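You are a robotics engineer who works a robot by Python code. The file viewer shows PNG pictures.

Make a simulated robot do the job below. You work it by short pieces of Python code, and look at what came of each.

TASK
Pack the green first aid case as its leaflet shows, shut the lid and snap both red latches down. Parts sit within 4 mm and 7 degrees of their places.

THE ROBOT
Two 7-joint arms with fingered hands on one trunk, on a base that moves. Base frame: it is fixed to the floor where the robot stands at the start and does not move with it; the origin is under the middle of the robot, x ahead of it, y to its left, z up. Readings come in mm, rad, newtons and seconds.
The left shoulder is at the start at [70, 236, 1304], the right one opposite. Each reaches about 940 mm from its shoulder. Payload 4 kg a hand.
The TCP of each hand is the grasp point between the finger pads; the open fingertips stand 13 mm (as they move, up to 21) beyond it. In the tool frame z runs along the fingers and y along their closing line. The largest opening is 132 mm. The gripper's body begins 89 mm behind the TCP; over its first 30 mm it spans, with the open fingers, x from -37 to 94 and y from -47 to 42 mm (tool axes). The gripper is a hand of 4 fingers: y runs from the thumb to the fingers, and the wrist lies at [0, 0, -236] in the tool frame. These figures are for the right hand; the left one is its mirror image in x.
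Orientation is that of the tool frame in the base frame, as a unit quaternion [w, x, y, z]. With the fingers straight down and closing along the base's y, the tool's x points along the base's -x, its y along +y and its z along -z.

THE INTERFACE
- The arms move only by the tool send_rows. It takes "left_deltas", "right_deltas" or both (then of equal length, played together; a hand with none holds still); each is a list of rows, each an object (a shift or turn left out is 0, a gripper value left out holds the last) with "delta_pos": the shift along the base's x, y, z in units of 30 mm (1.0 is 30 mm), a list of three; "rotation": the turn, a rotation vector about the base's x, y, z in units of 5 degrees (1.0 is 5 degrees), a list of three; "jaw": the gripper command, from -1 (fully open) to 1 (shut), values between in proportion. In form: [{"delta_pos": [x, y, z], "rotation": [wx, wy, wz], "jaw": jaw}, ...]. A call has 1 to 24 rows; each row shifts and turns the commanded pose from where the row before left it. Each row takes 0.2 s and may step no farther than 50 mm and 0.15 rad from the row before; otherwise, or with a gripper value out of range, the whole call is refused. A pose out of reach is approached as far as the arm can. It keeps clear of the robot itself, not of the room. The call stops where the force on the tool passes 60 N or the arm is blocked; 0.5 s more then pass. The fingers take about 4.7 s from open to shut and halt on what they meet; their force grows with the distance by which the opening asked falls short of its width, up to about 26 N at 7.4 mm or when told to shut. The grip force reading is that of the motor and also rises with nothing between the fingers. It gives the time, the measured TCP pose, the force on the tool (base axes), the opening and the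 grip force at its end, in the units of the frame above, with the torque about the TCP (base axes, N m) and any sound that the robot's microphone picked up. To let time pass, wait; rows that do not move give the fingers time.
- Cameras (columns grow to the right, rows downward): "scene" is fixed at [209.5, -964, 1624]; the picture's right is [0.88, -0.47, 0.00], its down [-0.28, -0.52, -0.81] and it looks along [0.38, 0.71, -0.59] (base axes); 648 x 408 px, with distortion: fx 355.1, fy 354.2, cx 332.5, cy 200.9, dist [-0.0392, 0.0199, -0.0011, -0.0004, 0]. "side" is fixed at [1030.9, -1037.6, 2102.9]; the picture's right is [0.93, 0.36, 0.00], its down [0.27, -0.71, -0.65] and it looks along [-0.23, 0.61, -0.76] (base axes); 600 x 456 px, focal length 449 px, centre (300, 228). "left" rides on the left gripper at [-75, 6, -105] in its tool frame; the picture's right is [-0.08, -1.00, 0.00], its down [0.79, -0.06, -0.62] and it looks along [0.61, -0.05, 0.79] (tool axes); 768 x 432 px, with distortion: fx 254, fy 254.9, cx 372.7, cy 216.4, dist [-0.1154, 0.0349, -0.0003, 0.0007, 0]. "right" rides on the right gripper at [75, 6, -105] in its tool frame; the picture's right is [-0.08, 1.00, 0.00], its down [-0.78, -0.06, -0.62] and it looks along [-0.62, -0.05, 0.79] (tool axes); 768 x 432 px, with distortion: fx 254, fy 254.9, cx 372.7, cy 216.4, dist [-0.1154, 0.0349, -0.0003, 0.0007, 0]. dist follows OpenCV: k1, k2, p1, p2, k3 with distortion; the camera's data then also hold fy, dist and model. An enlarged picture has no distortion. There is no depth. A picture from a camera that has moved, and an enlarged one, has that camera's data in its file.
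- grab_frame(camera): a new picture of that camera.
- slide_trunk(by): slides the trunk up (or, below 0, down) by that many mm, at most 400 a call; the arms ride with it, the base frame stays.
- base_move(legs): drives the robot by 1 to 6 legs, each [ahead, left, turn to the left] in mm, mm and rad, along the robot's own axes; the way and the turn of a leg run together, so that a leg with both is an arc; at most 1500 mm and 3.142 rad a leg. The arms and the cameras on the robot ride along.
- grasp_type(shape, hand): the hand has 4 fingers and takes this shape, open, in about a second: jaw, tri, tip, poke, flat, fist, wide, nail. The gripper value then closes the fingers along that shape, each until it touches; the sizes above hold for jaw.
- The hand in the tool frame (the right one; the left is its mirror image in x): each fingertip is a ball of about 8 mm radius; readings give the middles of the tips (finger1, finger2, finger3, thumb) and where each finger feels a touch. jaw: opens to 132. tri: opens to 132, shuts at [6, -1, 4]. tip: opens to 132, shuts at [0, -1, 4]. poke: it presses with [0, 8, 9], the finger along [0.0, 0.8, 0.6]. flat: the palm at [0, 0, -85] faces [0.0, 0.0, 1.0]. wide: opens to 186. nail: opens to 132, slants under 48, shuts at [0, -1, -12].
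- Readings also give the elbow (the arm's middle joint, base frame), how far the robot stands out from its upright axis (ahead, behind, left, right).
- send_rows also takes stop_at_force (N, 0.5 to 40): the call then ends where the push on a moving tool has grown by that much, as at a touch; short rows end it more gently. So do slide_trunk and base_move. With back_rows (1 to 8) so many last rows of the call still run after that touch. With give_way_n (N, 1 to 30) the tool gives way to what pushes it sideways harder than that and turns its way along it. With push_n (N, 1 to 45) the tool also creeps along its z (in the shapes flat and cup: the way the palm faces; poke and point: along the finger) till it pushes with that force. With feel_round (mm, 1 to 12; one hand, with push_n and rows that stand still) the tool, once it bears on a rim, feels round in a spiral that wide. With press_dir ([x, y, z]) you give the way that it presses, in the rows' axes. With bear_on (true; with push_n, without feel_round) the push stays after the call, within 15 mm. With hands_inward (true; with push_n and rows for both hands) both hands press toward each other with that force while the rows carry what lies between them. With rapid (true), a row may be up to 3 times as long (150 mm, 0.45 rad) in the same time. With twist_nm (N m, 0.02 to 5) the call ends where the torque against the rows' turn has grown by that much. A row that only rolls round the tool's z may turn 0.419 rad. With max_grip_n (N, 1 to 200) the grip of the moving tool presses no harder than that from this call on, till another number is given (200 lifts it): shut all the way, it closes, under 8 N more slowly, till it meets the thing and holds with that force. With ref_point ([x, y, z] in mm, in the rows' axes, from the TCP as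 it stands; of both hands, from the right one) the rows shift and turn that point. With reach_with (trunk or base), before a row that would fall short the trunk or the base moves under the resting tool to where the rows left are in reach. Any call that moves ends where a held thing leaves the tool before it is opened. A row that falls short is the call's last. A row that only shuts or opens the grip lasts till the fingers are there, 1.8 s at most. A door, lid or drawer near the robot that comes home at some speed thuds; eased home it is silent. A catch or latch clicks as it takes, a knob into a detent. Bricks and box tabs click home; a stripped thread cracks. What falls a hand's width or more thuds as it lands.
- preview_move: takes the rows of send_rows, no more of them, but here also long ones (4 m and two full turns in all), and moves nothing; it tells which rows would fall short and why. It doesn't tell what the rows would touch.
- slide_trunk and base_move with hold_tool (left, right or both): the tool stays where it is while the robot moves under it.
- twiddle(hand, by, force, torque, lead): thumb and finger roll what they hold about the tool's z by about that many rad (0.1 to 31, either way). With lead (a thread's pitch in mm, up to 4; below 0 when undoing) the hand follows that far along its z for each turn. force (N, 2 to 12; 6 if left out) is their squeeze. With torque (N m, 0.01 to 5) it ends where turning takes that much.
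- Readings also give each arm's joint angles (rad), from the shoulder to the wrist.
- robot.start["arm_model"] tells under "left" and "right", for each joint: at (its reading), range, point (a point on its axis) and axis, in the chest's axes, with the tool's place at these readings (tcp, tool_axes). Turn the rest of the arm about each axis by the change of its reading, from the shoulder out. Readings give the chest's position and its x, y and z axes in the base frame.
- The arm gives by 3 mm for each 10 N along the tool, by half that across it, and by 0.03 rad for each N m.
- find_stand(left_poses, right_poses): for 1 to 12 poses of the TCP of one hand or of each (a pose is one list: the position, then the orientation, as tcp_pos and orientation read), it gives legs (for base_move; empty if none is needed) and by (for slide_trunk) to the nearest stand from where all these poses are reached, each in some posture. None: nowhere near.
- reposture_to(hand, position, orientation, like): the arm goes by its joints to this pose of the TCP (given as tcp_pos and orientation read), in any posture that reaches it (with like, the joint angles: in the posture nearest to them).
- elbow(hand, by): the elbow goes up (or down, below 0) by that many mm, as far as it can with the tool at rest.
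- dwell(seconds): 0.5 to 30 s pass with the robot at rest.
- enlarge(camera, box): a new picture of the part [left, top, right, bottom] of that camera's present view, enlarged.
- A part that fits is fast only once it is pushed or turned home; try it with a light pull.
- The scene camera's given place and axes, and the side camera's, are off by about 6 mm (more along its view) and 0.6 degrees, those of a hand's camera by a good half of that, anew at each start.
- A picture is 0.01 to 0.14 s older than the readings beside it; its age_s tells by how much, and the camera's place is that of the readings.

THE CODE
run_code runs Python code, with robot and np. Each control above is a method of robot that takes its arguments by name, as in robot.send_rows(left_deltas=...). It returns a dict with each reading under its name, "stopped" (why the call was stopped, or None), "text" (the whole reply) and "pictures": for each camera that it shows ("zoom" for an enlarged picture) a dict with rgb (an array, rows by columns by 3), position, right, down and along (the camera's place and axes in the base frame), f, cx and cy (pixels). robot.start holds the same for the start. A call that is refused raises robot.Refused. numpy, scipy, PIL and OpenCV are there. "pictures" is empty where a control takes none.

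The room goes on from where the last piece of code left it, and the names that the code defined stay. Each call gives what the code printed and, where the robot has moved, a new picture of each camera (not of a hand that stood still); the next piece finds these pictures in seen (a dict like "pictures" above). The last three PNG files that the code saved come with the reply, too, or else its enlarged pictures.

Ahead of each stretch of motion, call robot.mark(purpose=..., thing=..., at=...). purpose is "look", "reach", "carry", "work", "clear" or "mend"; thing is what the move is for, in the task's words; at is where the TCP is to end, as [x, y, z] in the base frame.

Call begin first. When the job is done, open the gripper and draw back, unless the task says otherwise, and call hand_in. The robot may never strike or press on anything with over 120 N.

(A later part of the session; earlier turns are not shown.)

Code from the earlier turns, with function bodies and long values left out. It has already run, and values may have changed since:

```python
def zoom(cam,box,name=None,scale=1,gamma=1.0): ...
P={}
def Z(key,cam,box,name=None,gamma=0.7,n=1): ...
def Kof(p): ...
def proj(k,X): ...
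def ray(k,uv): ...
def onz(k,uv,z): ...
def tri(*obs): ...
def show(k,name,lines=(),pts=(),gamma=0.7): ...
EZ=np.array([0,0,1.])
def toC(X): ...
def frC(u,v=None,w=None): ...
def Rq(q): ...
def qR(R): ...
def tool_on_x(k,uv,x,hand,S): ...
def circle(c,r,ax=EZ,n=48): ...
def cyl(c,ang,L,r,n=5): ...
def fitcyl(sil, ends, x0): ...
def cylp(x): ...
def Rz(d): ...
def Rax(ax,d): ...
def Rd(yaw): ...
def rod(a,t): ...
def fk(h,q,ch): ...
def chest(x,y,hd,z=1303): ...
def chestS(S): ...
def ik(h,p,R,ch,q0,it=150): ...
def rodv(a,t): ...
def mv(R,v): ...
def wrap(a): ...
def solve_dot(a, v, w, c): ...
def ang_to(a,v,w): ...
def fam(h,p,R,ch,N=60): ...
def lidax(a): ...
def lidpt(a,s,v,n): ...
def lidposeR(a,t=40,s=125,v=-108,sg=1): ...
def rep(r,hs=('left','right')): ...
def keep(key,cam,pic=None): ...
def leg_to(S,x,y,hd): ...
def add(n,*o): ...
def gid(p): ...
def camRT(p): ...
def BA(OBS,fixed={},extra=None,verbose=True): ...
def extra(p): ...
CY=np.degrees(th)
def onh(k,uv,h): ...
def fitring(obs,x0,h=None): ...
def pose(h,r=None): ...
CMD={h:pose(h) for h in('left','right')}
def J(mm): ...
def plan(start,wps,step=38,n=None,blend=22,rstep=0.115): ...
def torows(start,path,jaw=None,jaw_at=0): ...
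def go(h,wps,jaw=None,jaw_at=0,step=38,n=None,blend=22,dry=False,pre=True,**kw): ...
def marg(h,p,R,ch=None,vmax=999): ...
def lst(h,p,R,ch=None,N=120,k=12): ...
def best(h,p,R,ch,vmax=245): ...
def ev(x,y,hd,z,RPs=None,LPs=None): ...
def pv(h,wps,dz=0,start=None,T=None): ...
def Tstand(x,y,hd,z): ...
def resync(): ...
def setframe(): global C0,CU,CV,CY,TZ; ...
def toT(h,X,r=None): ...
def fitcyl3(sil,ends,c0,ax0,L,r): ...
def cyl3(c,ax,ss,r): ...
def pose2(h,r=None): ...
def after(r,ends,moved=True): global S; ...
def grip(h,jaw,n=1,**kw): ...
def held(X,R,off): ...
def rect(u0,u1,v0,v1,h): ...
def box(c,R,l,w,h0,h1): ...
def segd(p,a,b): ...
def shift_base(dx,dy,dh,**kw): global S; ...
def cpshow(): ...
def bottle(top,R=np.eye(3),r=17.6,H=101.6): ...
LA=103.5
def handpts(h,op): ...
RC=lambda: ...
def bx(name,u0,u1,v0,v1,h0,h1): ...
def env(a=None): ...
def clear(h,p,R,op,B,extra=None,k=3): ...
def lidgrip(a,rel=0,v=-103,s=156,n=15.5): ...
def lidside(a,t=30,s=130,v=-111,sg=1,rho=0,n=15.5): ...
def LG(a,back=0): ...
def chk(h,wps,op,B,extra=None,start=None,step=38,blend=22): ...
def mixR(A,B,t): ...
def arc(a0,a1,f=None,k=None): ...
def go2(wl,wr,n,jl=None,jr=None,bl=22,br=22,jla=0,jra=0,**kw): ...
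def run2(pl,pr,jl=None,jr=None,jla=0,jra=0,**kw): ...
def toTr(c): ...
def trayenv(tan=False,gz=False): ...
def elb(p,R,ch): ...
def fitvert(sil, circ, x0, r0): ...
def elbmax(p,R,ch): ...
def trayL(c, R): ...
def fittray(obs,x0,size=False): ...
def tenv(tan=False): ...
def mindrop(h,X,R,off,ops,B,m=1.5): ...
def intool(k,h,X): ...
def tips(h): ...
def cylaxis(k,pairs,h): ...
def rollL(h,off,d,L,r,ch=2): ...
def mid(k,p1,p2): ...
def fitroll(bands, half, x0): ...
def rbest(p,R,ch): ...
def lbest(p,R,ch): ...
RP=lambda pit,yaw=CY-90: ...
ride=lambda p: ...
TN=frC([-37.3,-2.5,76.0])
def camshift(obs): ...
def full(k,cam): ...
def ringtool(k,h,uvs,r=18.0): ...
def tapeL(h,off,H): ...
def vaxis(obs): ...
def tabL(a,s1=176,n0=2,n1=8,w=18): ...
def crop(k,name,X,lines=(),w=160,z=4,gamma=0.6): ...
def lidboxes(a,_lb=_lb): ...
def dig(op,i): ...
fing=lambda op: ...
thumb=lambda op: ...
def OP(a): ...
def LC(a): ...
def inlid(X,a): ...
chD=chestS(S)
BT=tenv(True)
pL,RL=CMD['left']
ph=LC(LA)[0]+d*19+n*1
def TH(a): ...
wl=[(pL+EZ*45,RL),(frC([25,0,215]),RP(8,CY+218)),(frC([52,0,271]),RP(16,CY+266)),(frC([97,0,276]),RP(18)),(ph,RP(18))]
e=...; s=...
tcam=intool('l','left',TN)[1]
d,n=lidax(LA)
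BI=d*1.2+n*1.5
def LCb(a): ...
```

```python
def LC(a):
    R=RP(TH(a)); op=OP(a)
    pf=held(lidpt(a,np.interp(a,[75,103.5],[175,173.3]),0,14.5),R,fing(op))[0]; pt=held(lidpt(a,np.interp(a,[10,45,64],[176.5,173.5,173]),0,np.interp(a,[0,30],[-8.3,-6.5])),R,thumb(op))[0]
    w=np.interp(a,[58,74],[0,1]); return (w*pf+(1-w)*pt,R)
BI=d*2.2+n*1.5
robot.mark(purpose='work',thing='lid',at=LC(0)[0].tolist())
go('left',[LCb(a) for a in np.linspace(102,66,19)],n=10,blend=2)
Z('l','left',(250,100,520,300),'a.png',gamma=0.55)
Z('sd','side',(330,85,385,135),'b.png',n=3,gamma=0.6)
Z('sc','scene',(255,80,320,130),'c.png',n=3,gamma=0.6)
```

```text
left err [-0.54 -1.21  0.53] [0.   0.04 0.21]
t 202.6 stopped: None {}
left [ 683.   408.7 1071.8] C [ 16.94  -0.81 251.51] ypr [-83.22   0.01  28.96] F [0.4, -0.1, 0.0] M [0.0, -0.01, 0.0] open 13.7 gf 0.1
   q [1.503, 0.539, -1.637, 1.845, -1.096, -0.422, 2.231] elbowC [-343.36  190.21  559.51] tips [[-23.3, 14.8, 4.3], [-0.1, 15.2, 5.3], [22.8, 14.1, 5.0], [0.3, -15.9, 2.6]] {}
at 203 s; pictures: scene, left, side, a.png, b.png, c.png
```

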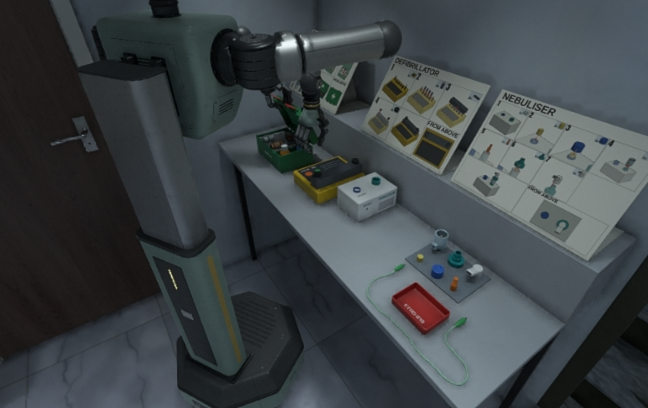

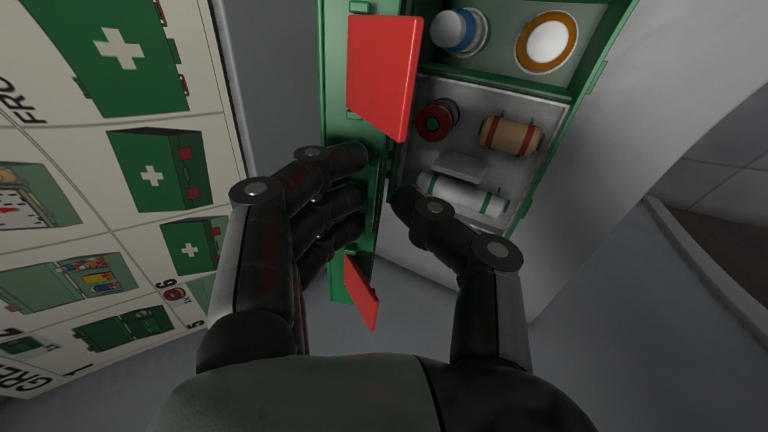

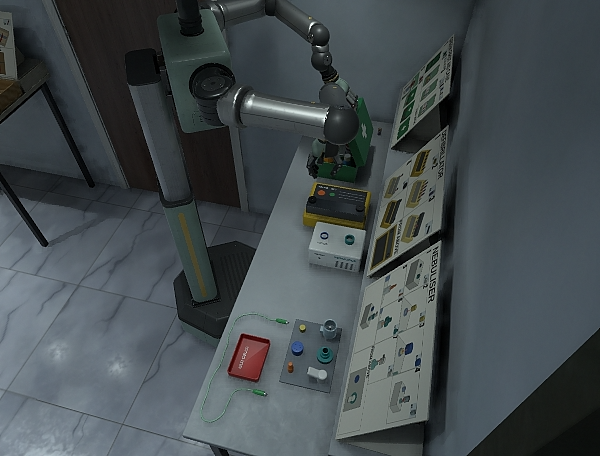

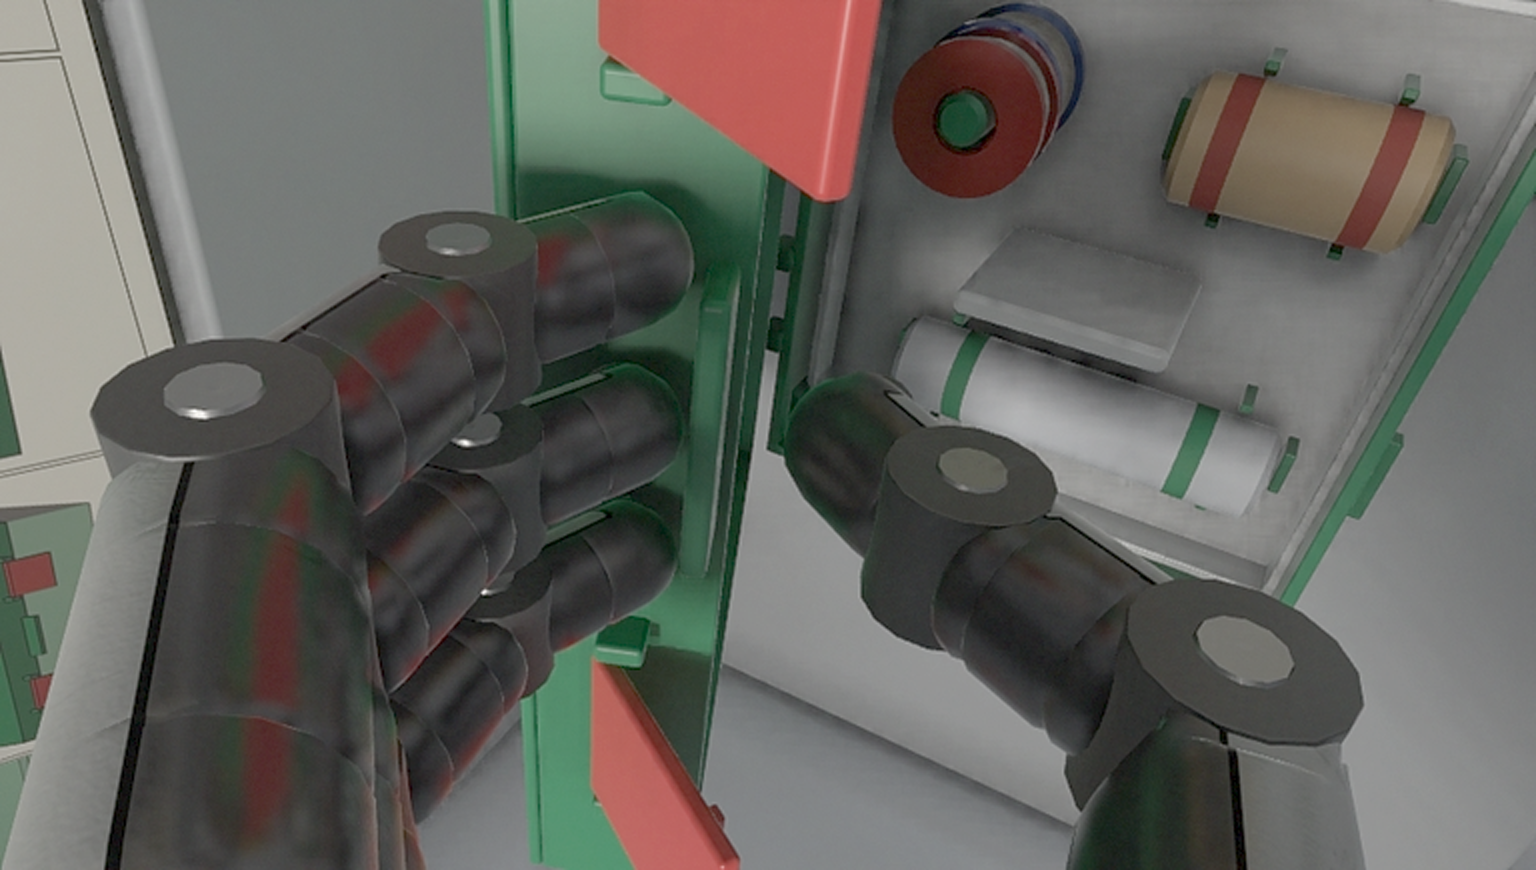

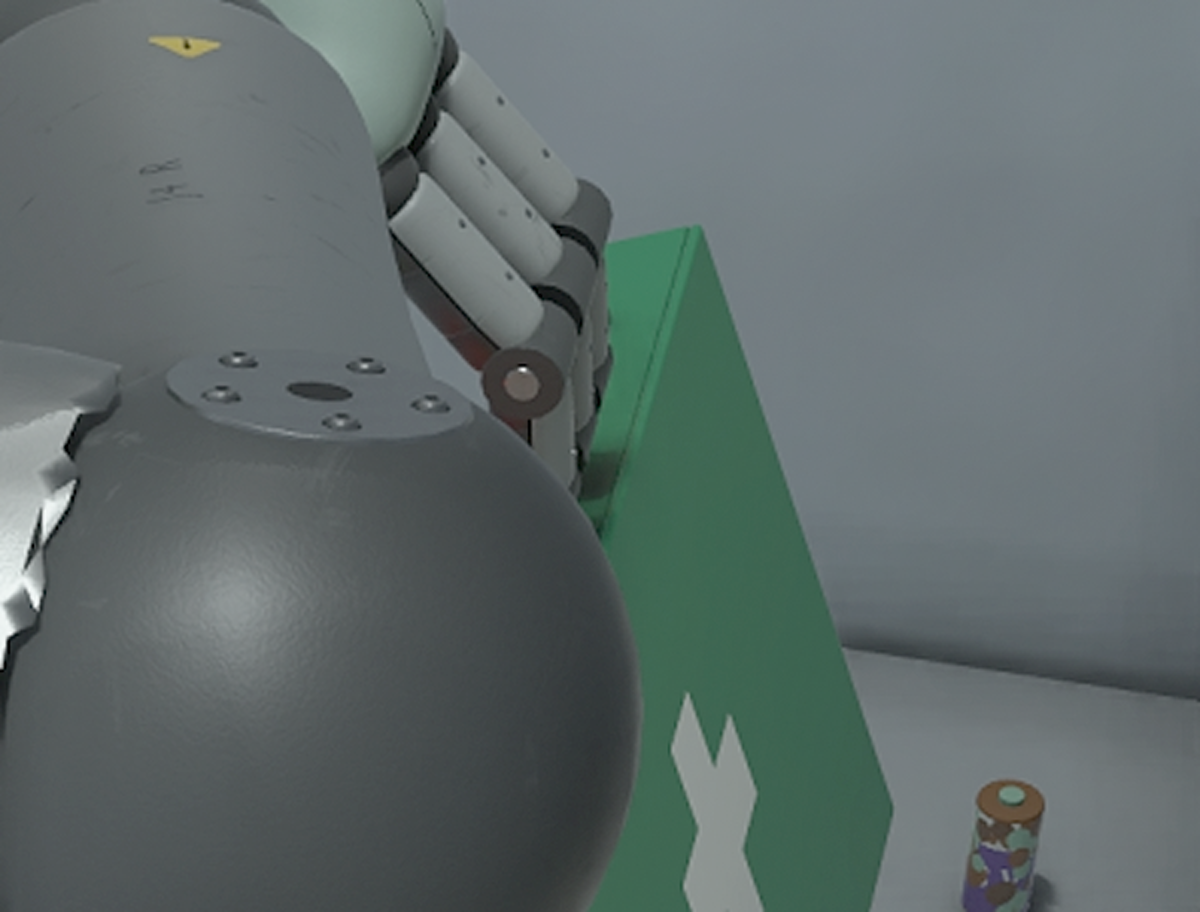

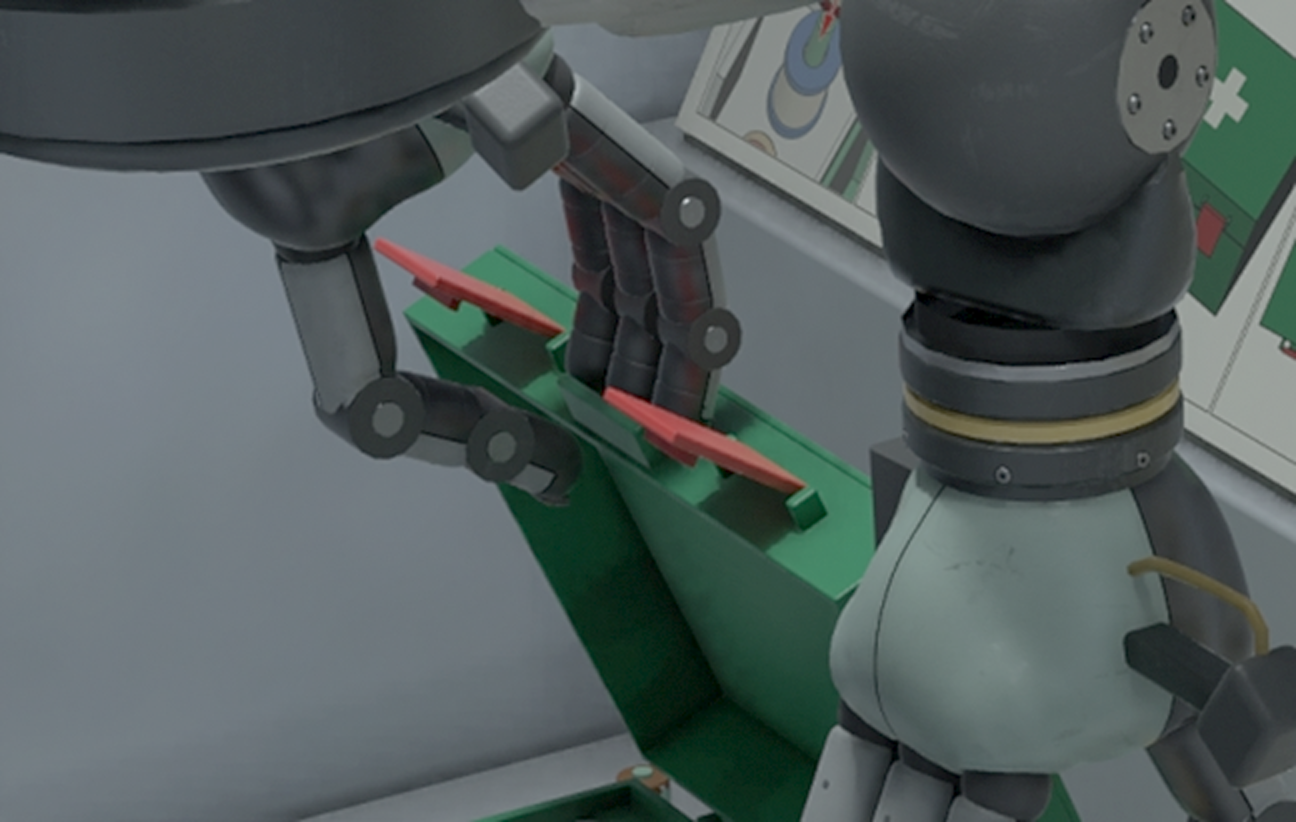

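```python
def TH(a): return np.interp(a,[0,36,50,66,103.5],[52,55,44,29,18])
def OP(a): return np.interp(a,[6,36,50],[80,42,13.5])
def LC(a):
    R=RP(TH(a)); op=OP(a)
    pf=held(lidpt(a,175,0,np.interp(a,[50,66],[18,18.5])),R,fing(op))[0]; pt=held(lidpt(a,np.interp(a,[10,36,50],[176.5,174,173.5]),0,np.interp(a,[0,30],[-8.3,-6.5])),R,thumb(op))[0]
    w=np.interp(a,[44,54],[0,1]); return (w*pf+(1-w)*pt,R)
for a in[66,58,50,46,42,36,25,15,6,0]:
    p,R=LC(a); print(a,toC(p).round(),round(OP(a)),'f',inlid(p+R@fing(OP(a)),a),'t',inlid(p+R@thumb(OP(a)),a),clear('left',p,R,OP(a),env(a)+BT,None,2),lbest(p,R,chD))
print(pv('left',[LC(a) for a in(58,50,42,36,25,15,0)]))
go('left',[LCb(a) for a in np.linspace(64,50,8)],n=6,blend=2)
Z('l','left',(250,100,520,300),'a.png',gamma=0.55)
Z('sc','scene',(245,80,310,130),'c.png',n=3,gamma=0.6)
```

```text
66 [ 15.  -0. 250.] 14 f [175.   18.5] t [173.7 -12.6] [(3.4, 'lid front', 'f2 dist'), (4.5, 'tab', 'f2 dist')] (0.6, 0.49, 192)
58 [ -8.   0. 238.] 14 f [175.   18.2] t [174.  -12.9] [(3.4, 'lid front', 'f3 dist'), (4.2, 'tab', 'f2 dist')] (0.52, 0.68, 212)
50 [-26.  -0. 226.] 14 f [174.7  20.7] t [174.  -10.5] [(3.1, 'lid front', 'f3 dist'), (4.0, 'tab', 't dist')] (0.44, 0.63, 226)
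46 [-32.   0. 221.] 22 f [174.2  29.7] t [173.8  -9.4] [(2.6, 'lid front', 'f1 dist'), (2.6, 'lid top', 'f1 dist')] (0.41, 0.61, 229)
42 [-36.   0. 217.] 30 f [173.6  40.5] t [173.8  -6.5] [(-0.0, 'tab', 't dist'), (3.1, 'lid front', 't dist')] (0.39, 0.57, 231)
36 [-45.   0. 208.] 42 f [172.6  52.6] t [174.   -6.5] [(0.0, 'tab', 't dist'), (3.3, 'lid front', 't dist')] (0.36, 0.63, 231)
25 [-58.  -0. 185.] 56 f [159.2  64.8] t [175.1  -6.8] [(0.3, 'tab', 't dist'), (4.3, 'lid front', 't dist')] (0.38, 0.65, 230)
15 [-64.   0. 161.] 69 f [142.2  72.4] t [176.   -7.4] [(0.9, 'tab', 't dist'), (5.5, 'lid front', 't dist')] (0.42, 0.57, 227)
6 [-64.   0. 137.] 80 f [123.1  75.3] t [176.5  -7.9] [(0.8, 'tab', 't dist'), (6.1, 'lid front', 't dist')] (0.47, 0.6, 222)
0 [-64.  -0. 118.] 80 f [114.   68.3] t [176.5  -8.3] [(0.7, 'tab', 't dist'), (3.9, 'front', 't dist')] (0.52, 0.84, 217)
every row is in reach
left err [-1.52  0.69 -0.47] [ 0.11 -0.   -0.15]
t 204.1 stopped: None {}
left [ 639.5  404.6 1046.8] C [-26.74   0.1  226.51] ypr [-83.57   0.11  44.02] F [-2.4, -0.2, 3.2] M [0.01, -0.09, -0.05] open 13.3 gf 0.0
   q [1.318, 0.798, -1.705, 2.11, -0.628, -0.737, 1.913] elbowC [-432.14  226.91  508.41] tips [[-23.4, 14.5, 5.0], [-0.1, 15.2, 5.3], [23.2, 15.1, 4.4], [0.3, -15.9, 2.6]] {'left_touch': [[-22.9, 13.2, 14.4], None, [22.6, 14.0, 15.6], None]}
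at 204 s; pictures: scene, left, side, a.png, c.png
```

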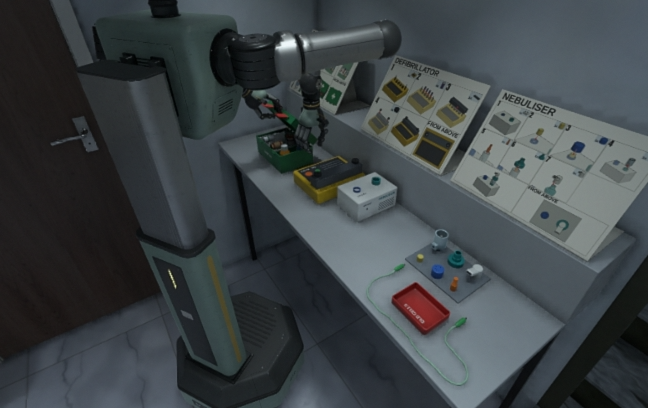

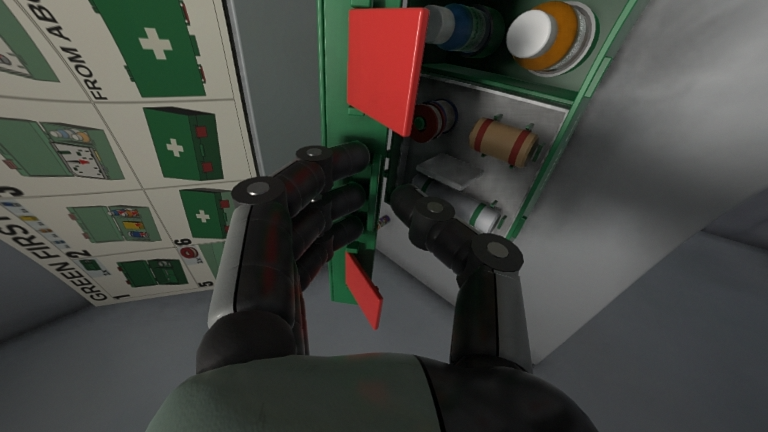

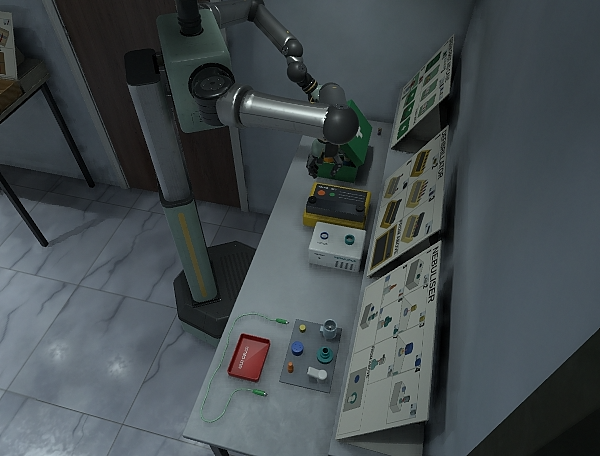

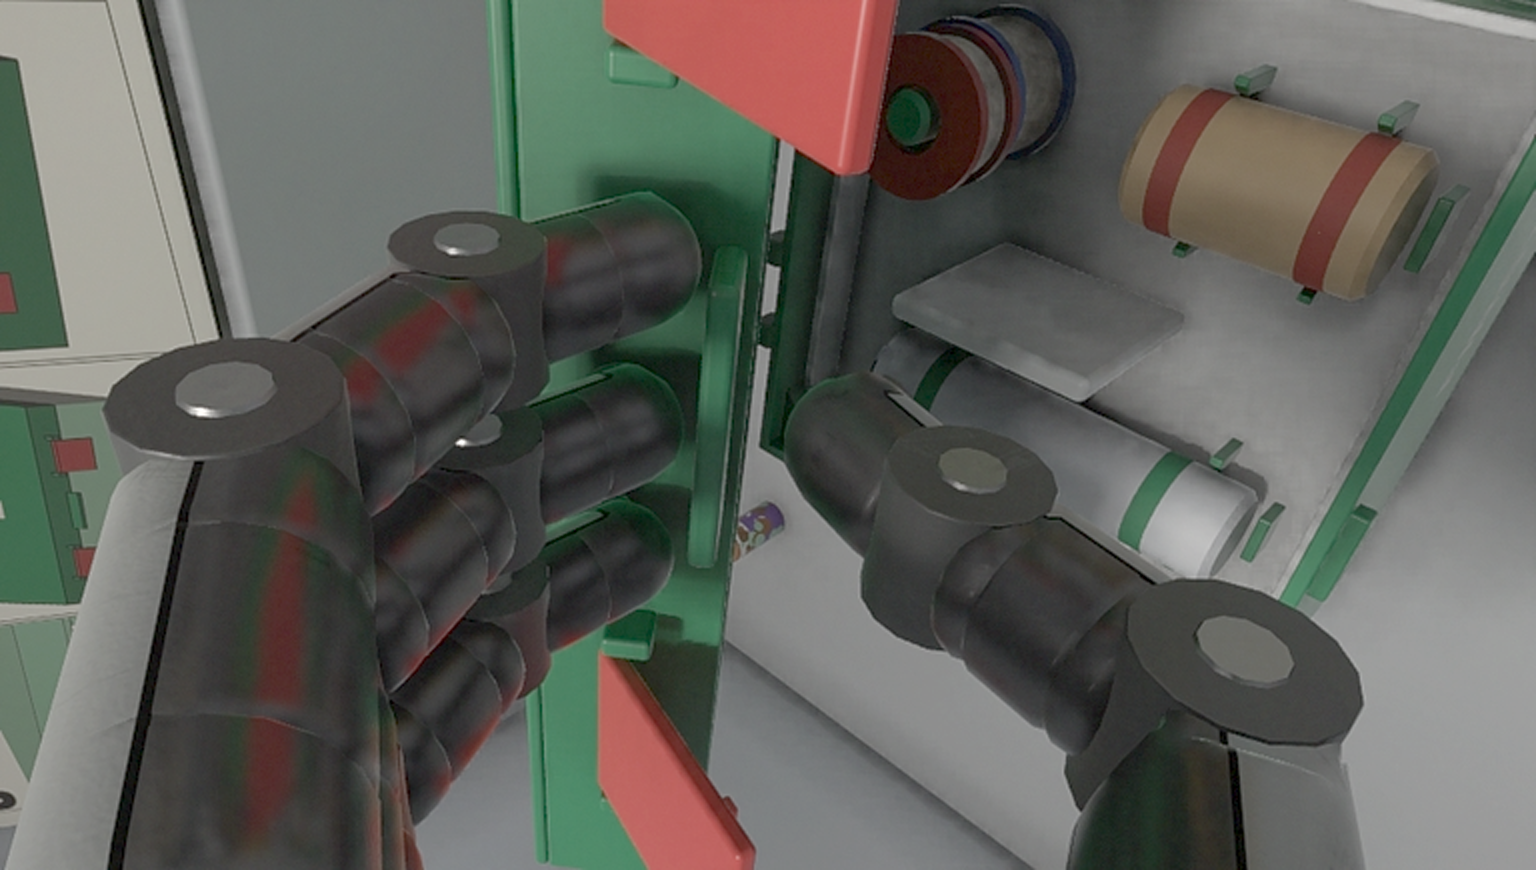

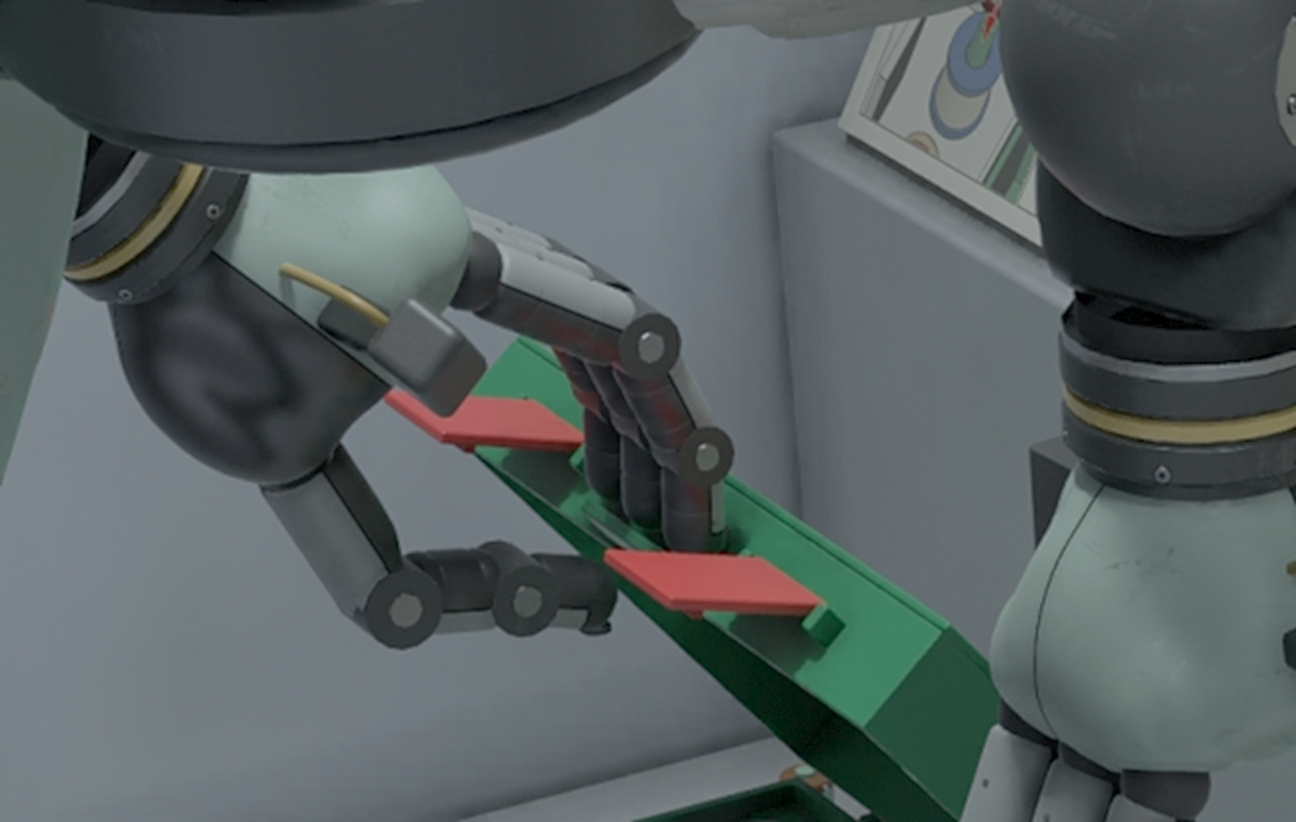

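```python
def LCc(a):
    p,R=LCb(a); return (p+lidax(a)[0]*np.interp(a,[10,36,50],[0.5,1.8,2.2]),R)
def swing(As,**kw):
    path=[LCc(a) for a in As]; rows=torows(CMD['left'],path)
    for r,a in zip(rows,As): r['jaw']=J(OP(a))
    t=robot.preview_move(left_deltas=rows)['text']; assert t.startswith('every row'),t
    return after(robot.send_rows(left_deltas=rows,**kw),{'left':path[-1]})
swing([48.5,46.3,44,41.6,39.2,36.5,34,32.5])
Z('l','left',(250,100,520,300),'a.png',gamma=0.55)
Z('sc','scene',(240,90,305,140),'c.png',n=3,gamma=0.6)
```

```text
left err [0.95 0.52 0.01] [ 0.01  0.16 -0.08]
t 206.2 stopped: None {}
left [ 616.7  402.9 1022.8] C [-49.59   1.02 202.51] ypr [-83.51   0.03  54.55] F [-0.8, 0.3, -0.7] M [0.01, -0.01, 0.01] open 48.0 gf 0.1
   q [1.136, 0.92, -1.861, 2.164, 0.072, -0.787, 1.347] elbowC [-487.07  228.92  474.71] tips [[-22.8, 31.4, 5.5], [-0.1, 30.7, 4.9], [23.4, 32.0, 5.2], [0.3, -34.8, 2.3]] {'left_touch': [None, None, None, [-0.9, -26.0, 2.7]]}
at 206 s; pictures: scene, left, side, a.png, c.png
```

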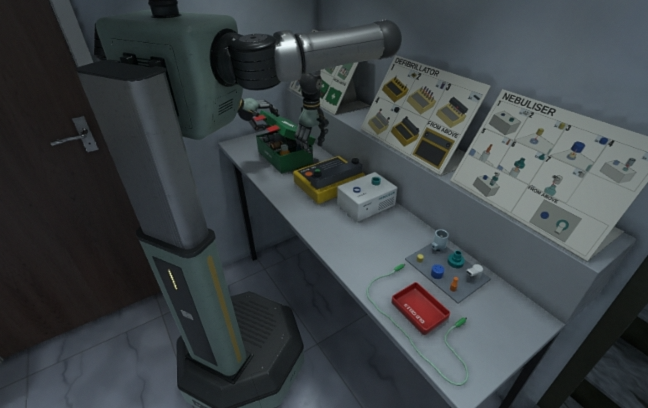

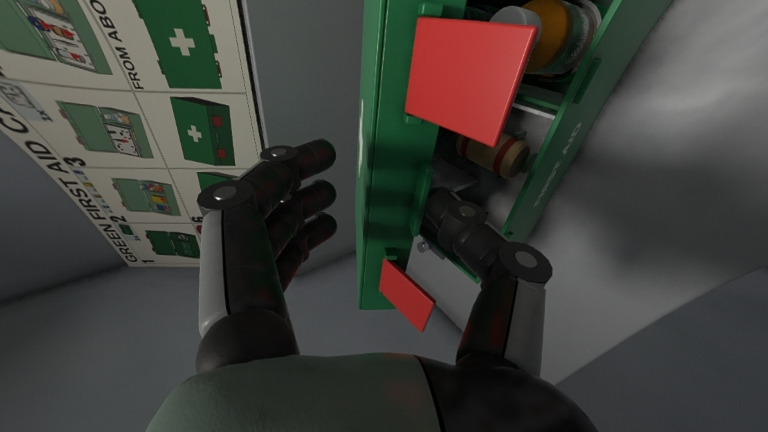

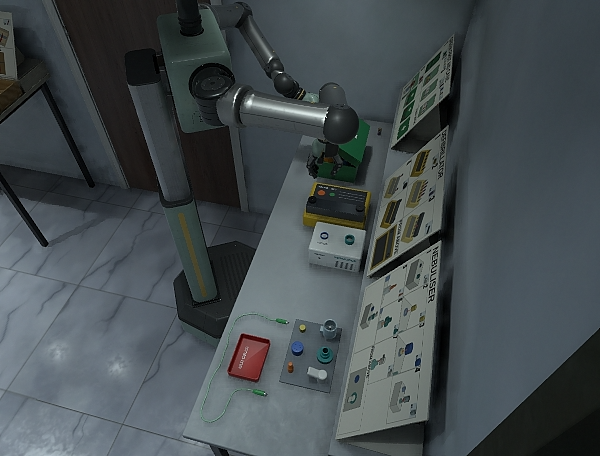

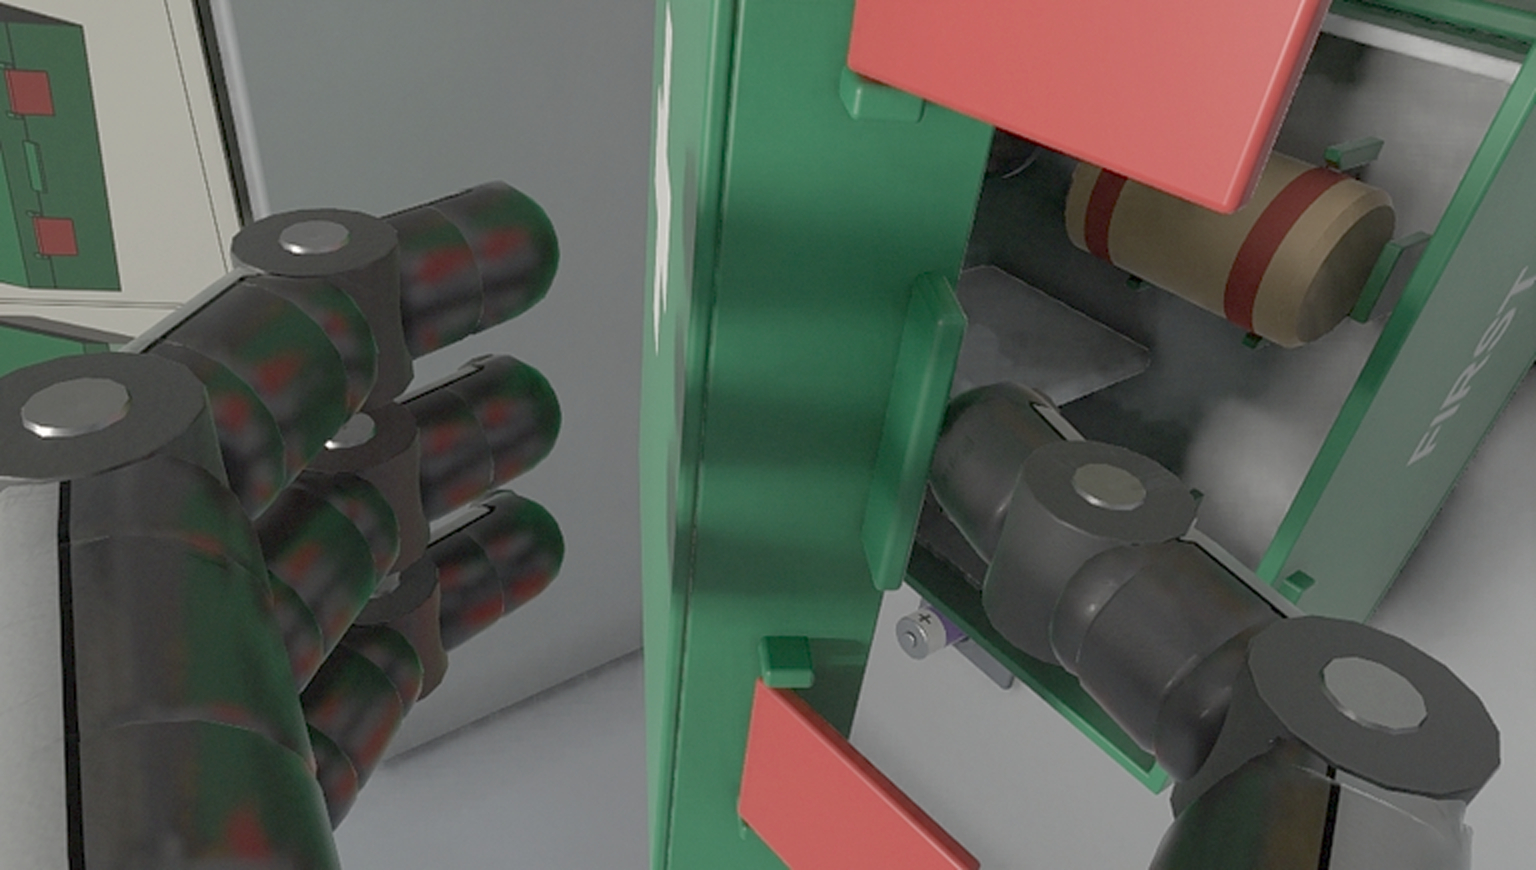

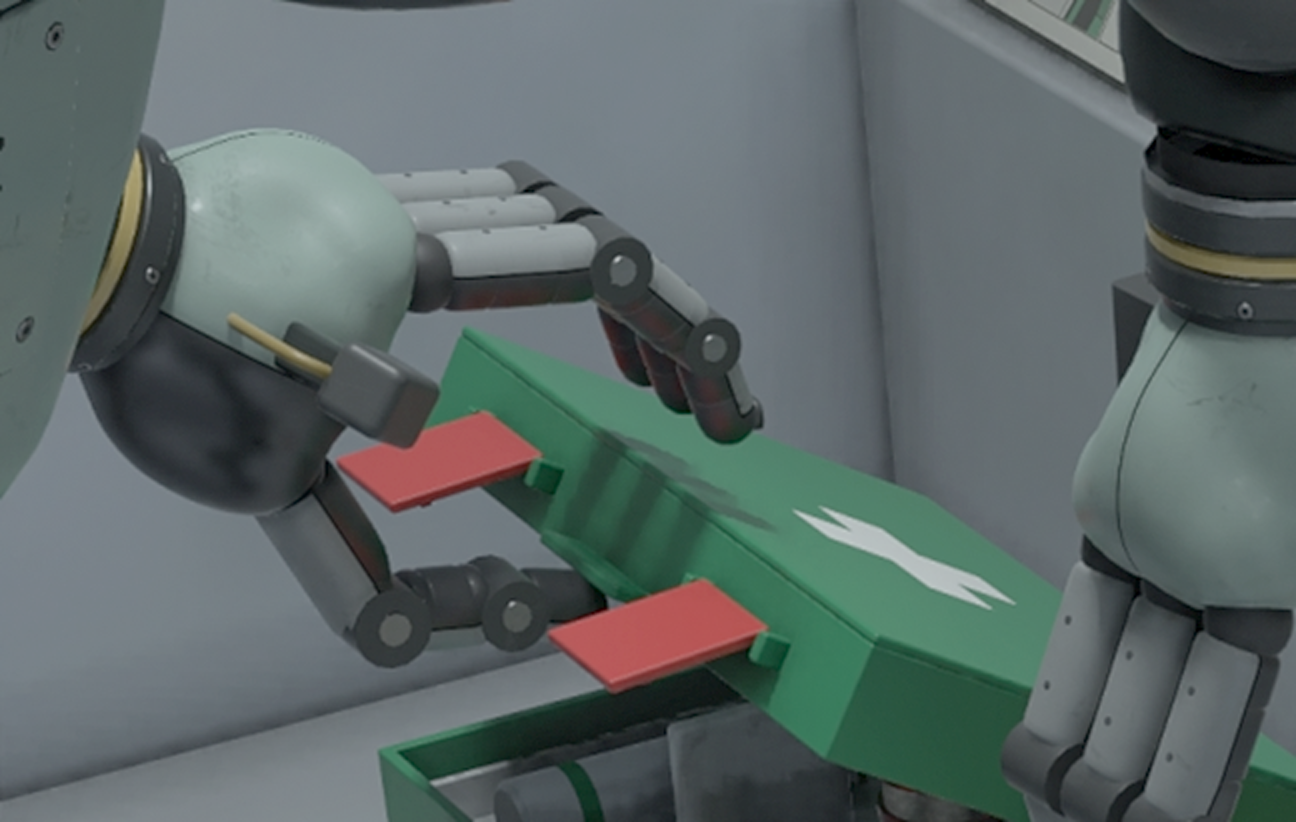

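```python
swing([31,28,24.5,21,17.5,14,10.5,7.5,5,3,1.6,0.5,-0.4,-1.2])
Z('l','left',(250,60,620,330),'a.png',gamma=0.55)
Z('r','right',(290,255,450,365),'b.png',gamma=0.6)
Z('sc','scene',(240,115,305,175),'c.png',n=3,gamma=0.6)
```

```text
left err [ 0.22 -1.24 -0.5 ] [ 0.1  -0.07 -0.12]
t 209.4 stopped: None {}
left [603.6 399.2 935.5] C [-63.02  -1.15 115.21] ypr [-83.55   0.1   52.08] F [-0.3, 0.6, -0.3] M [-0.01, -0.03, -0.01] open 79.4 gf 0.0
   q [1.0, 0.845, -1.936, 1.991, 0.26, -0.705, 1.216] elbowC [-479.22  211.4   432.61] tips [[-22.7, 46.8, 4.2], [-0.5, 46.9, 5.7], [24.5, 47.2, 5.4], [-0.7, -49.6, 3.7]] {}
at 209 s; pictures: scene, left, side, a.png, b.png, c.png
```

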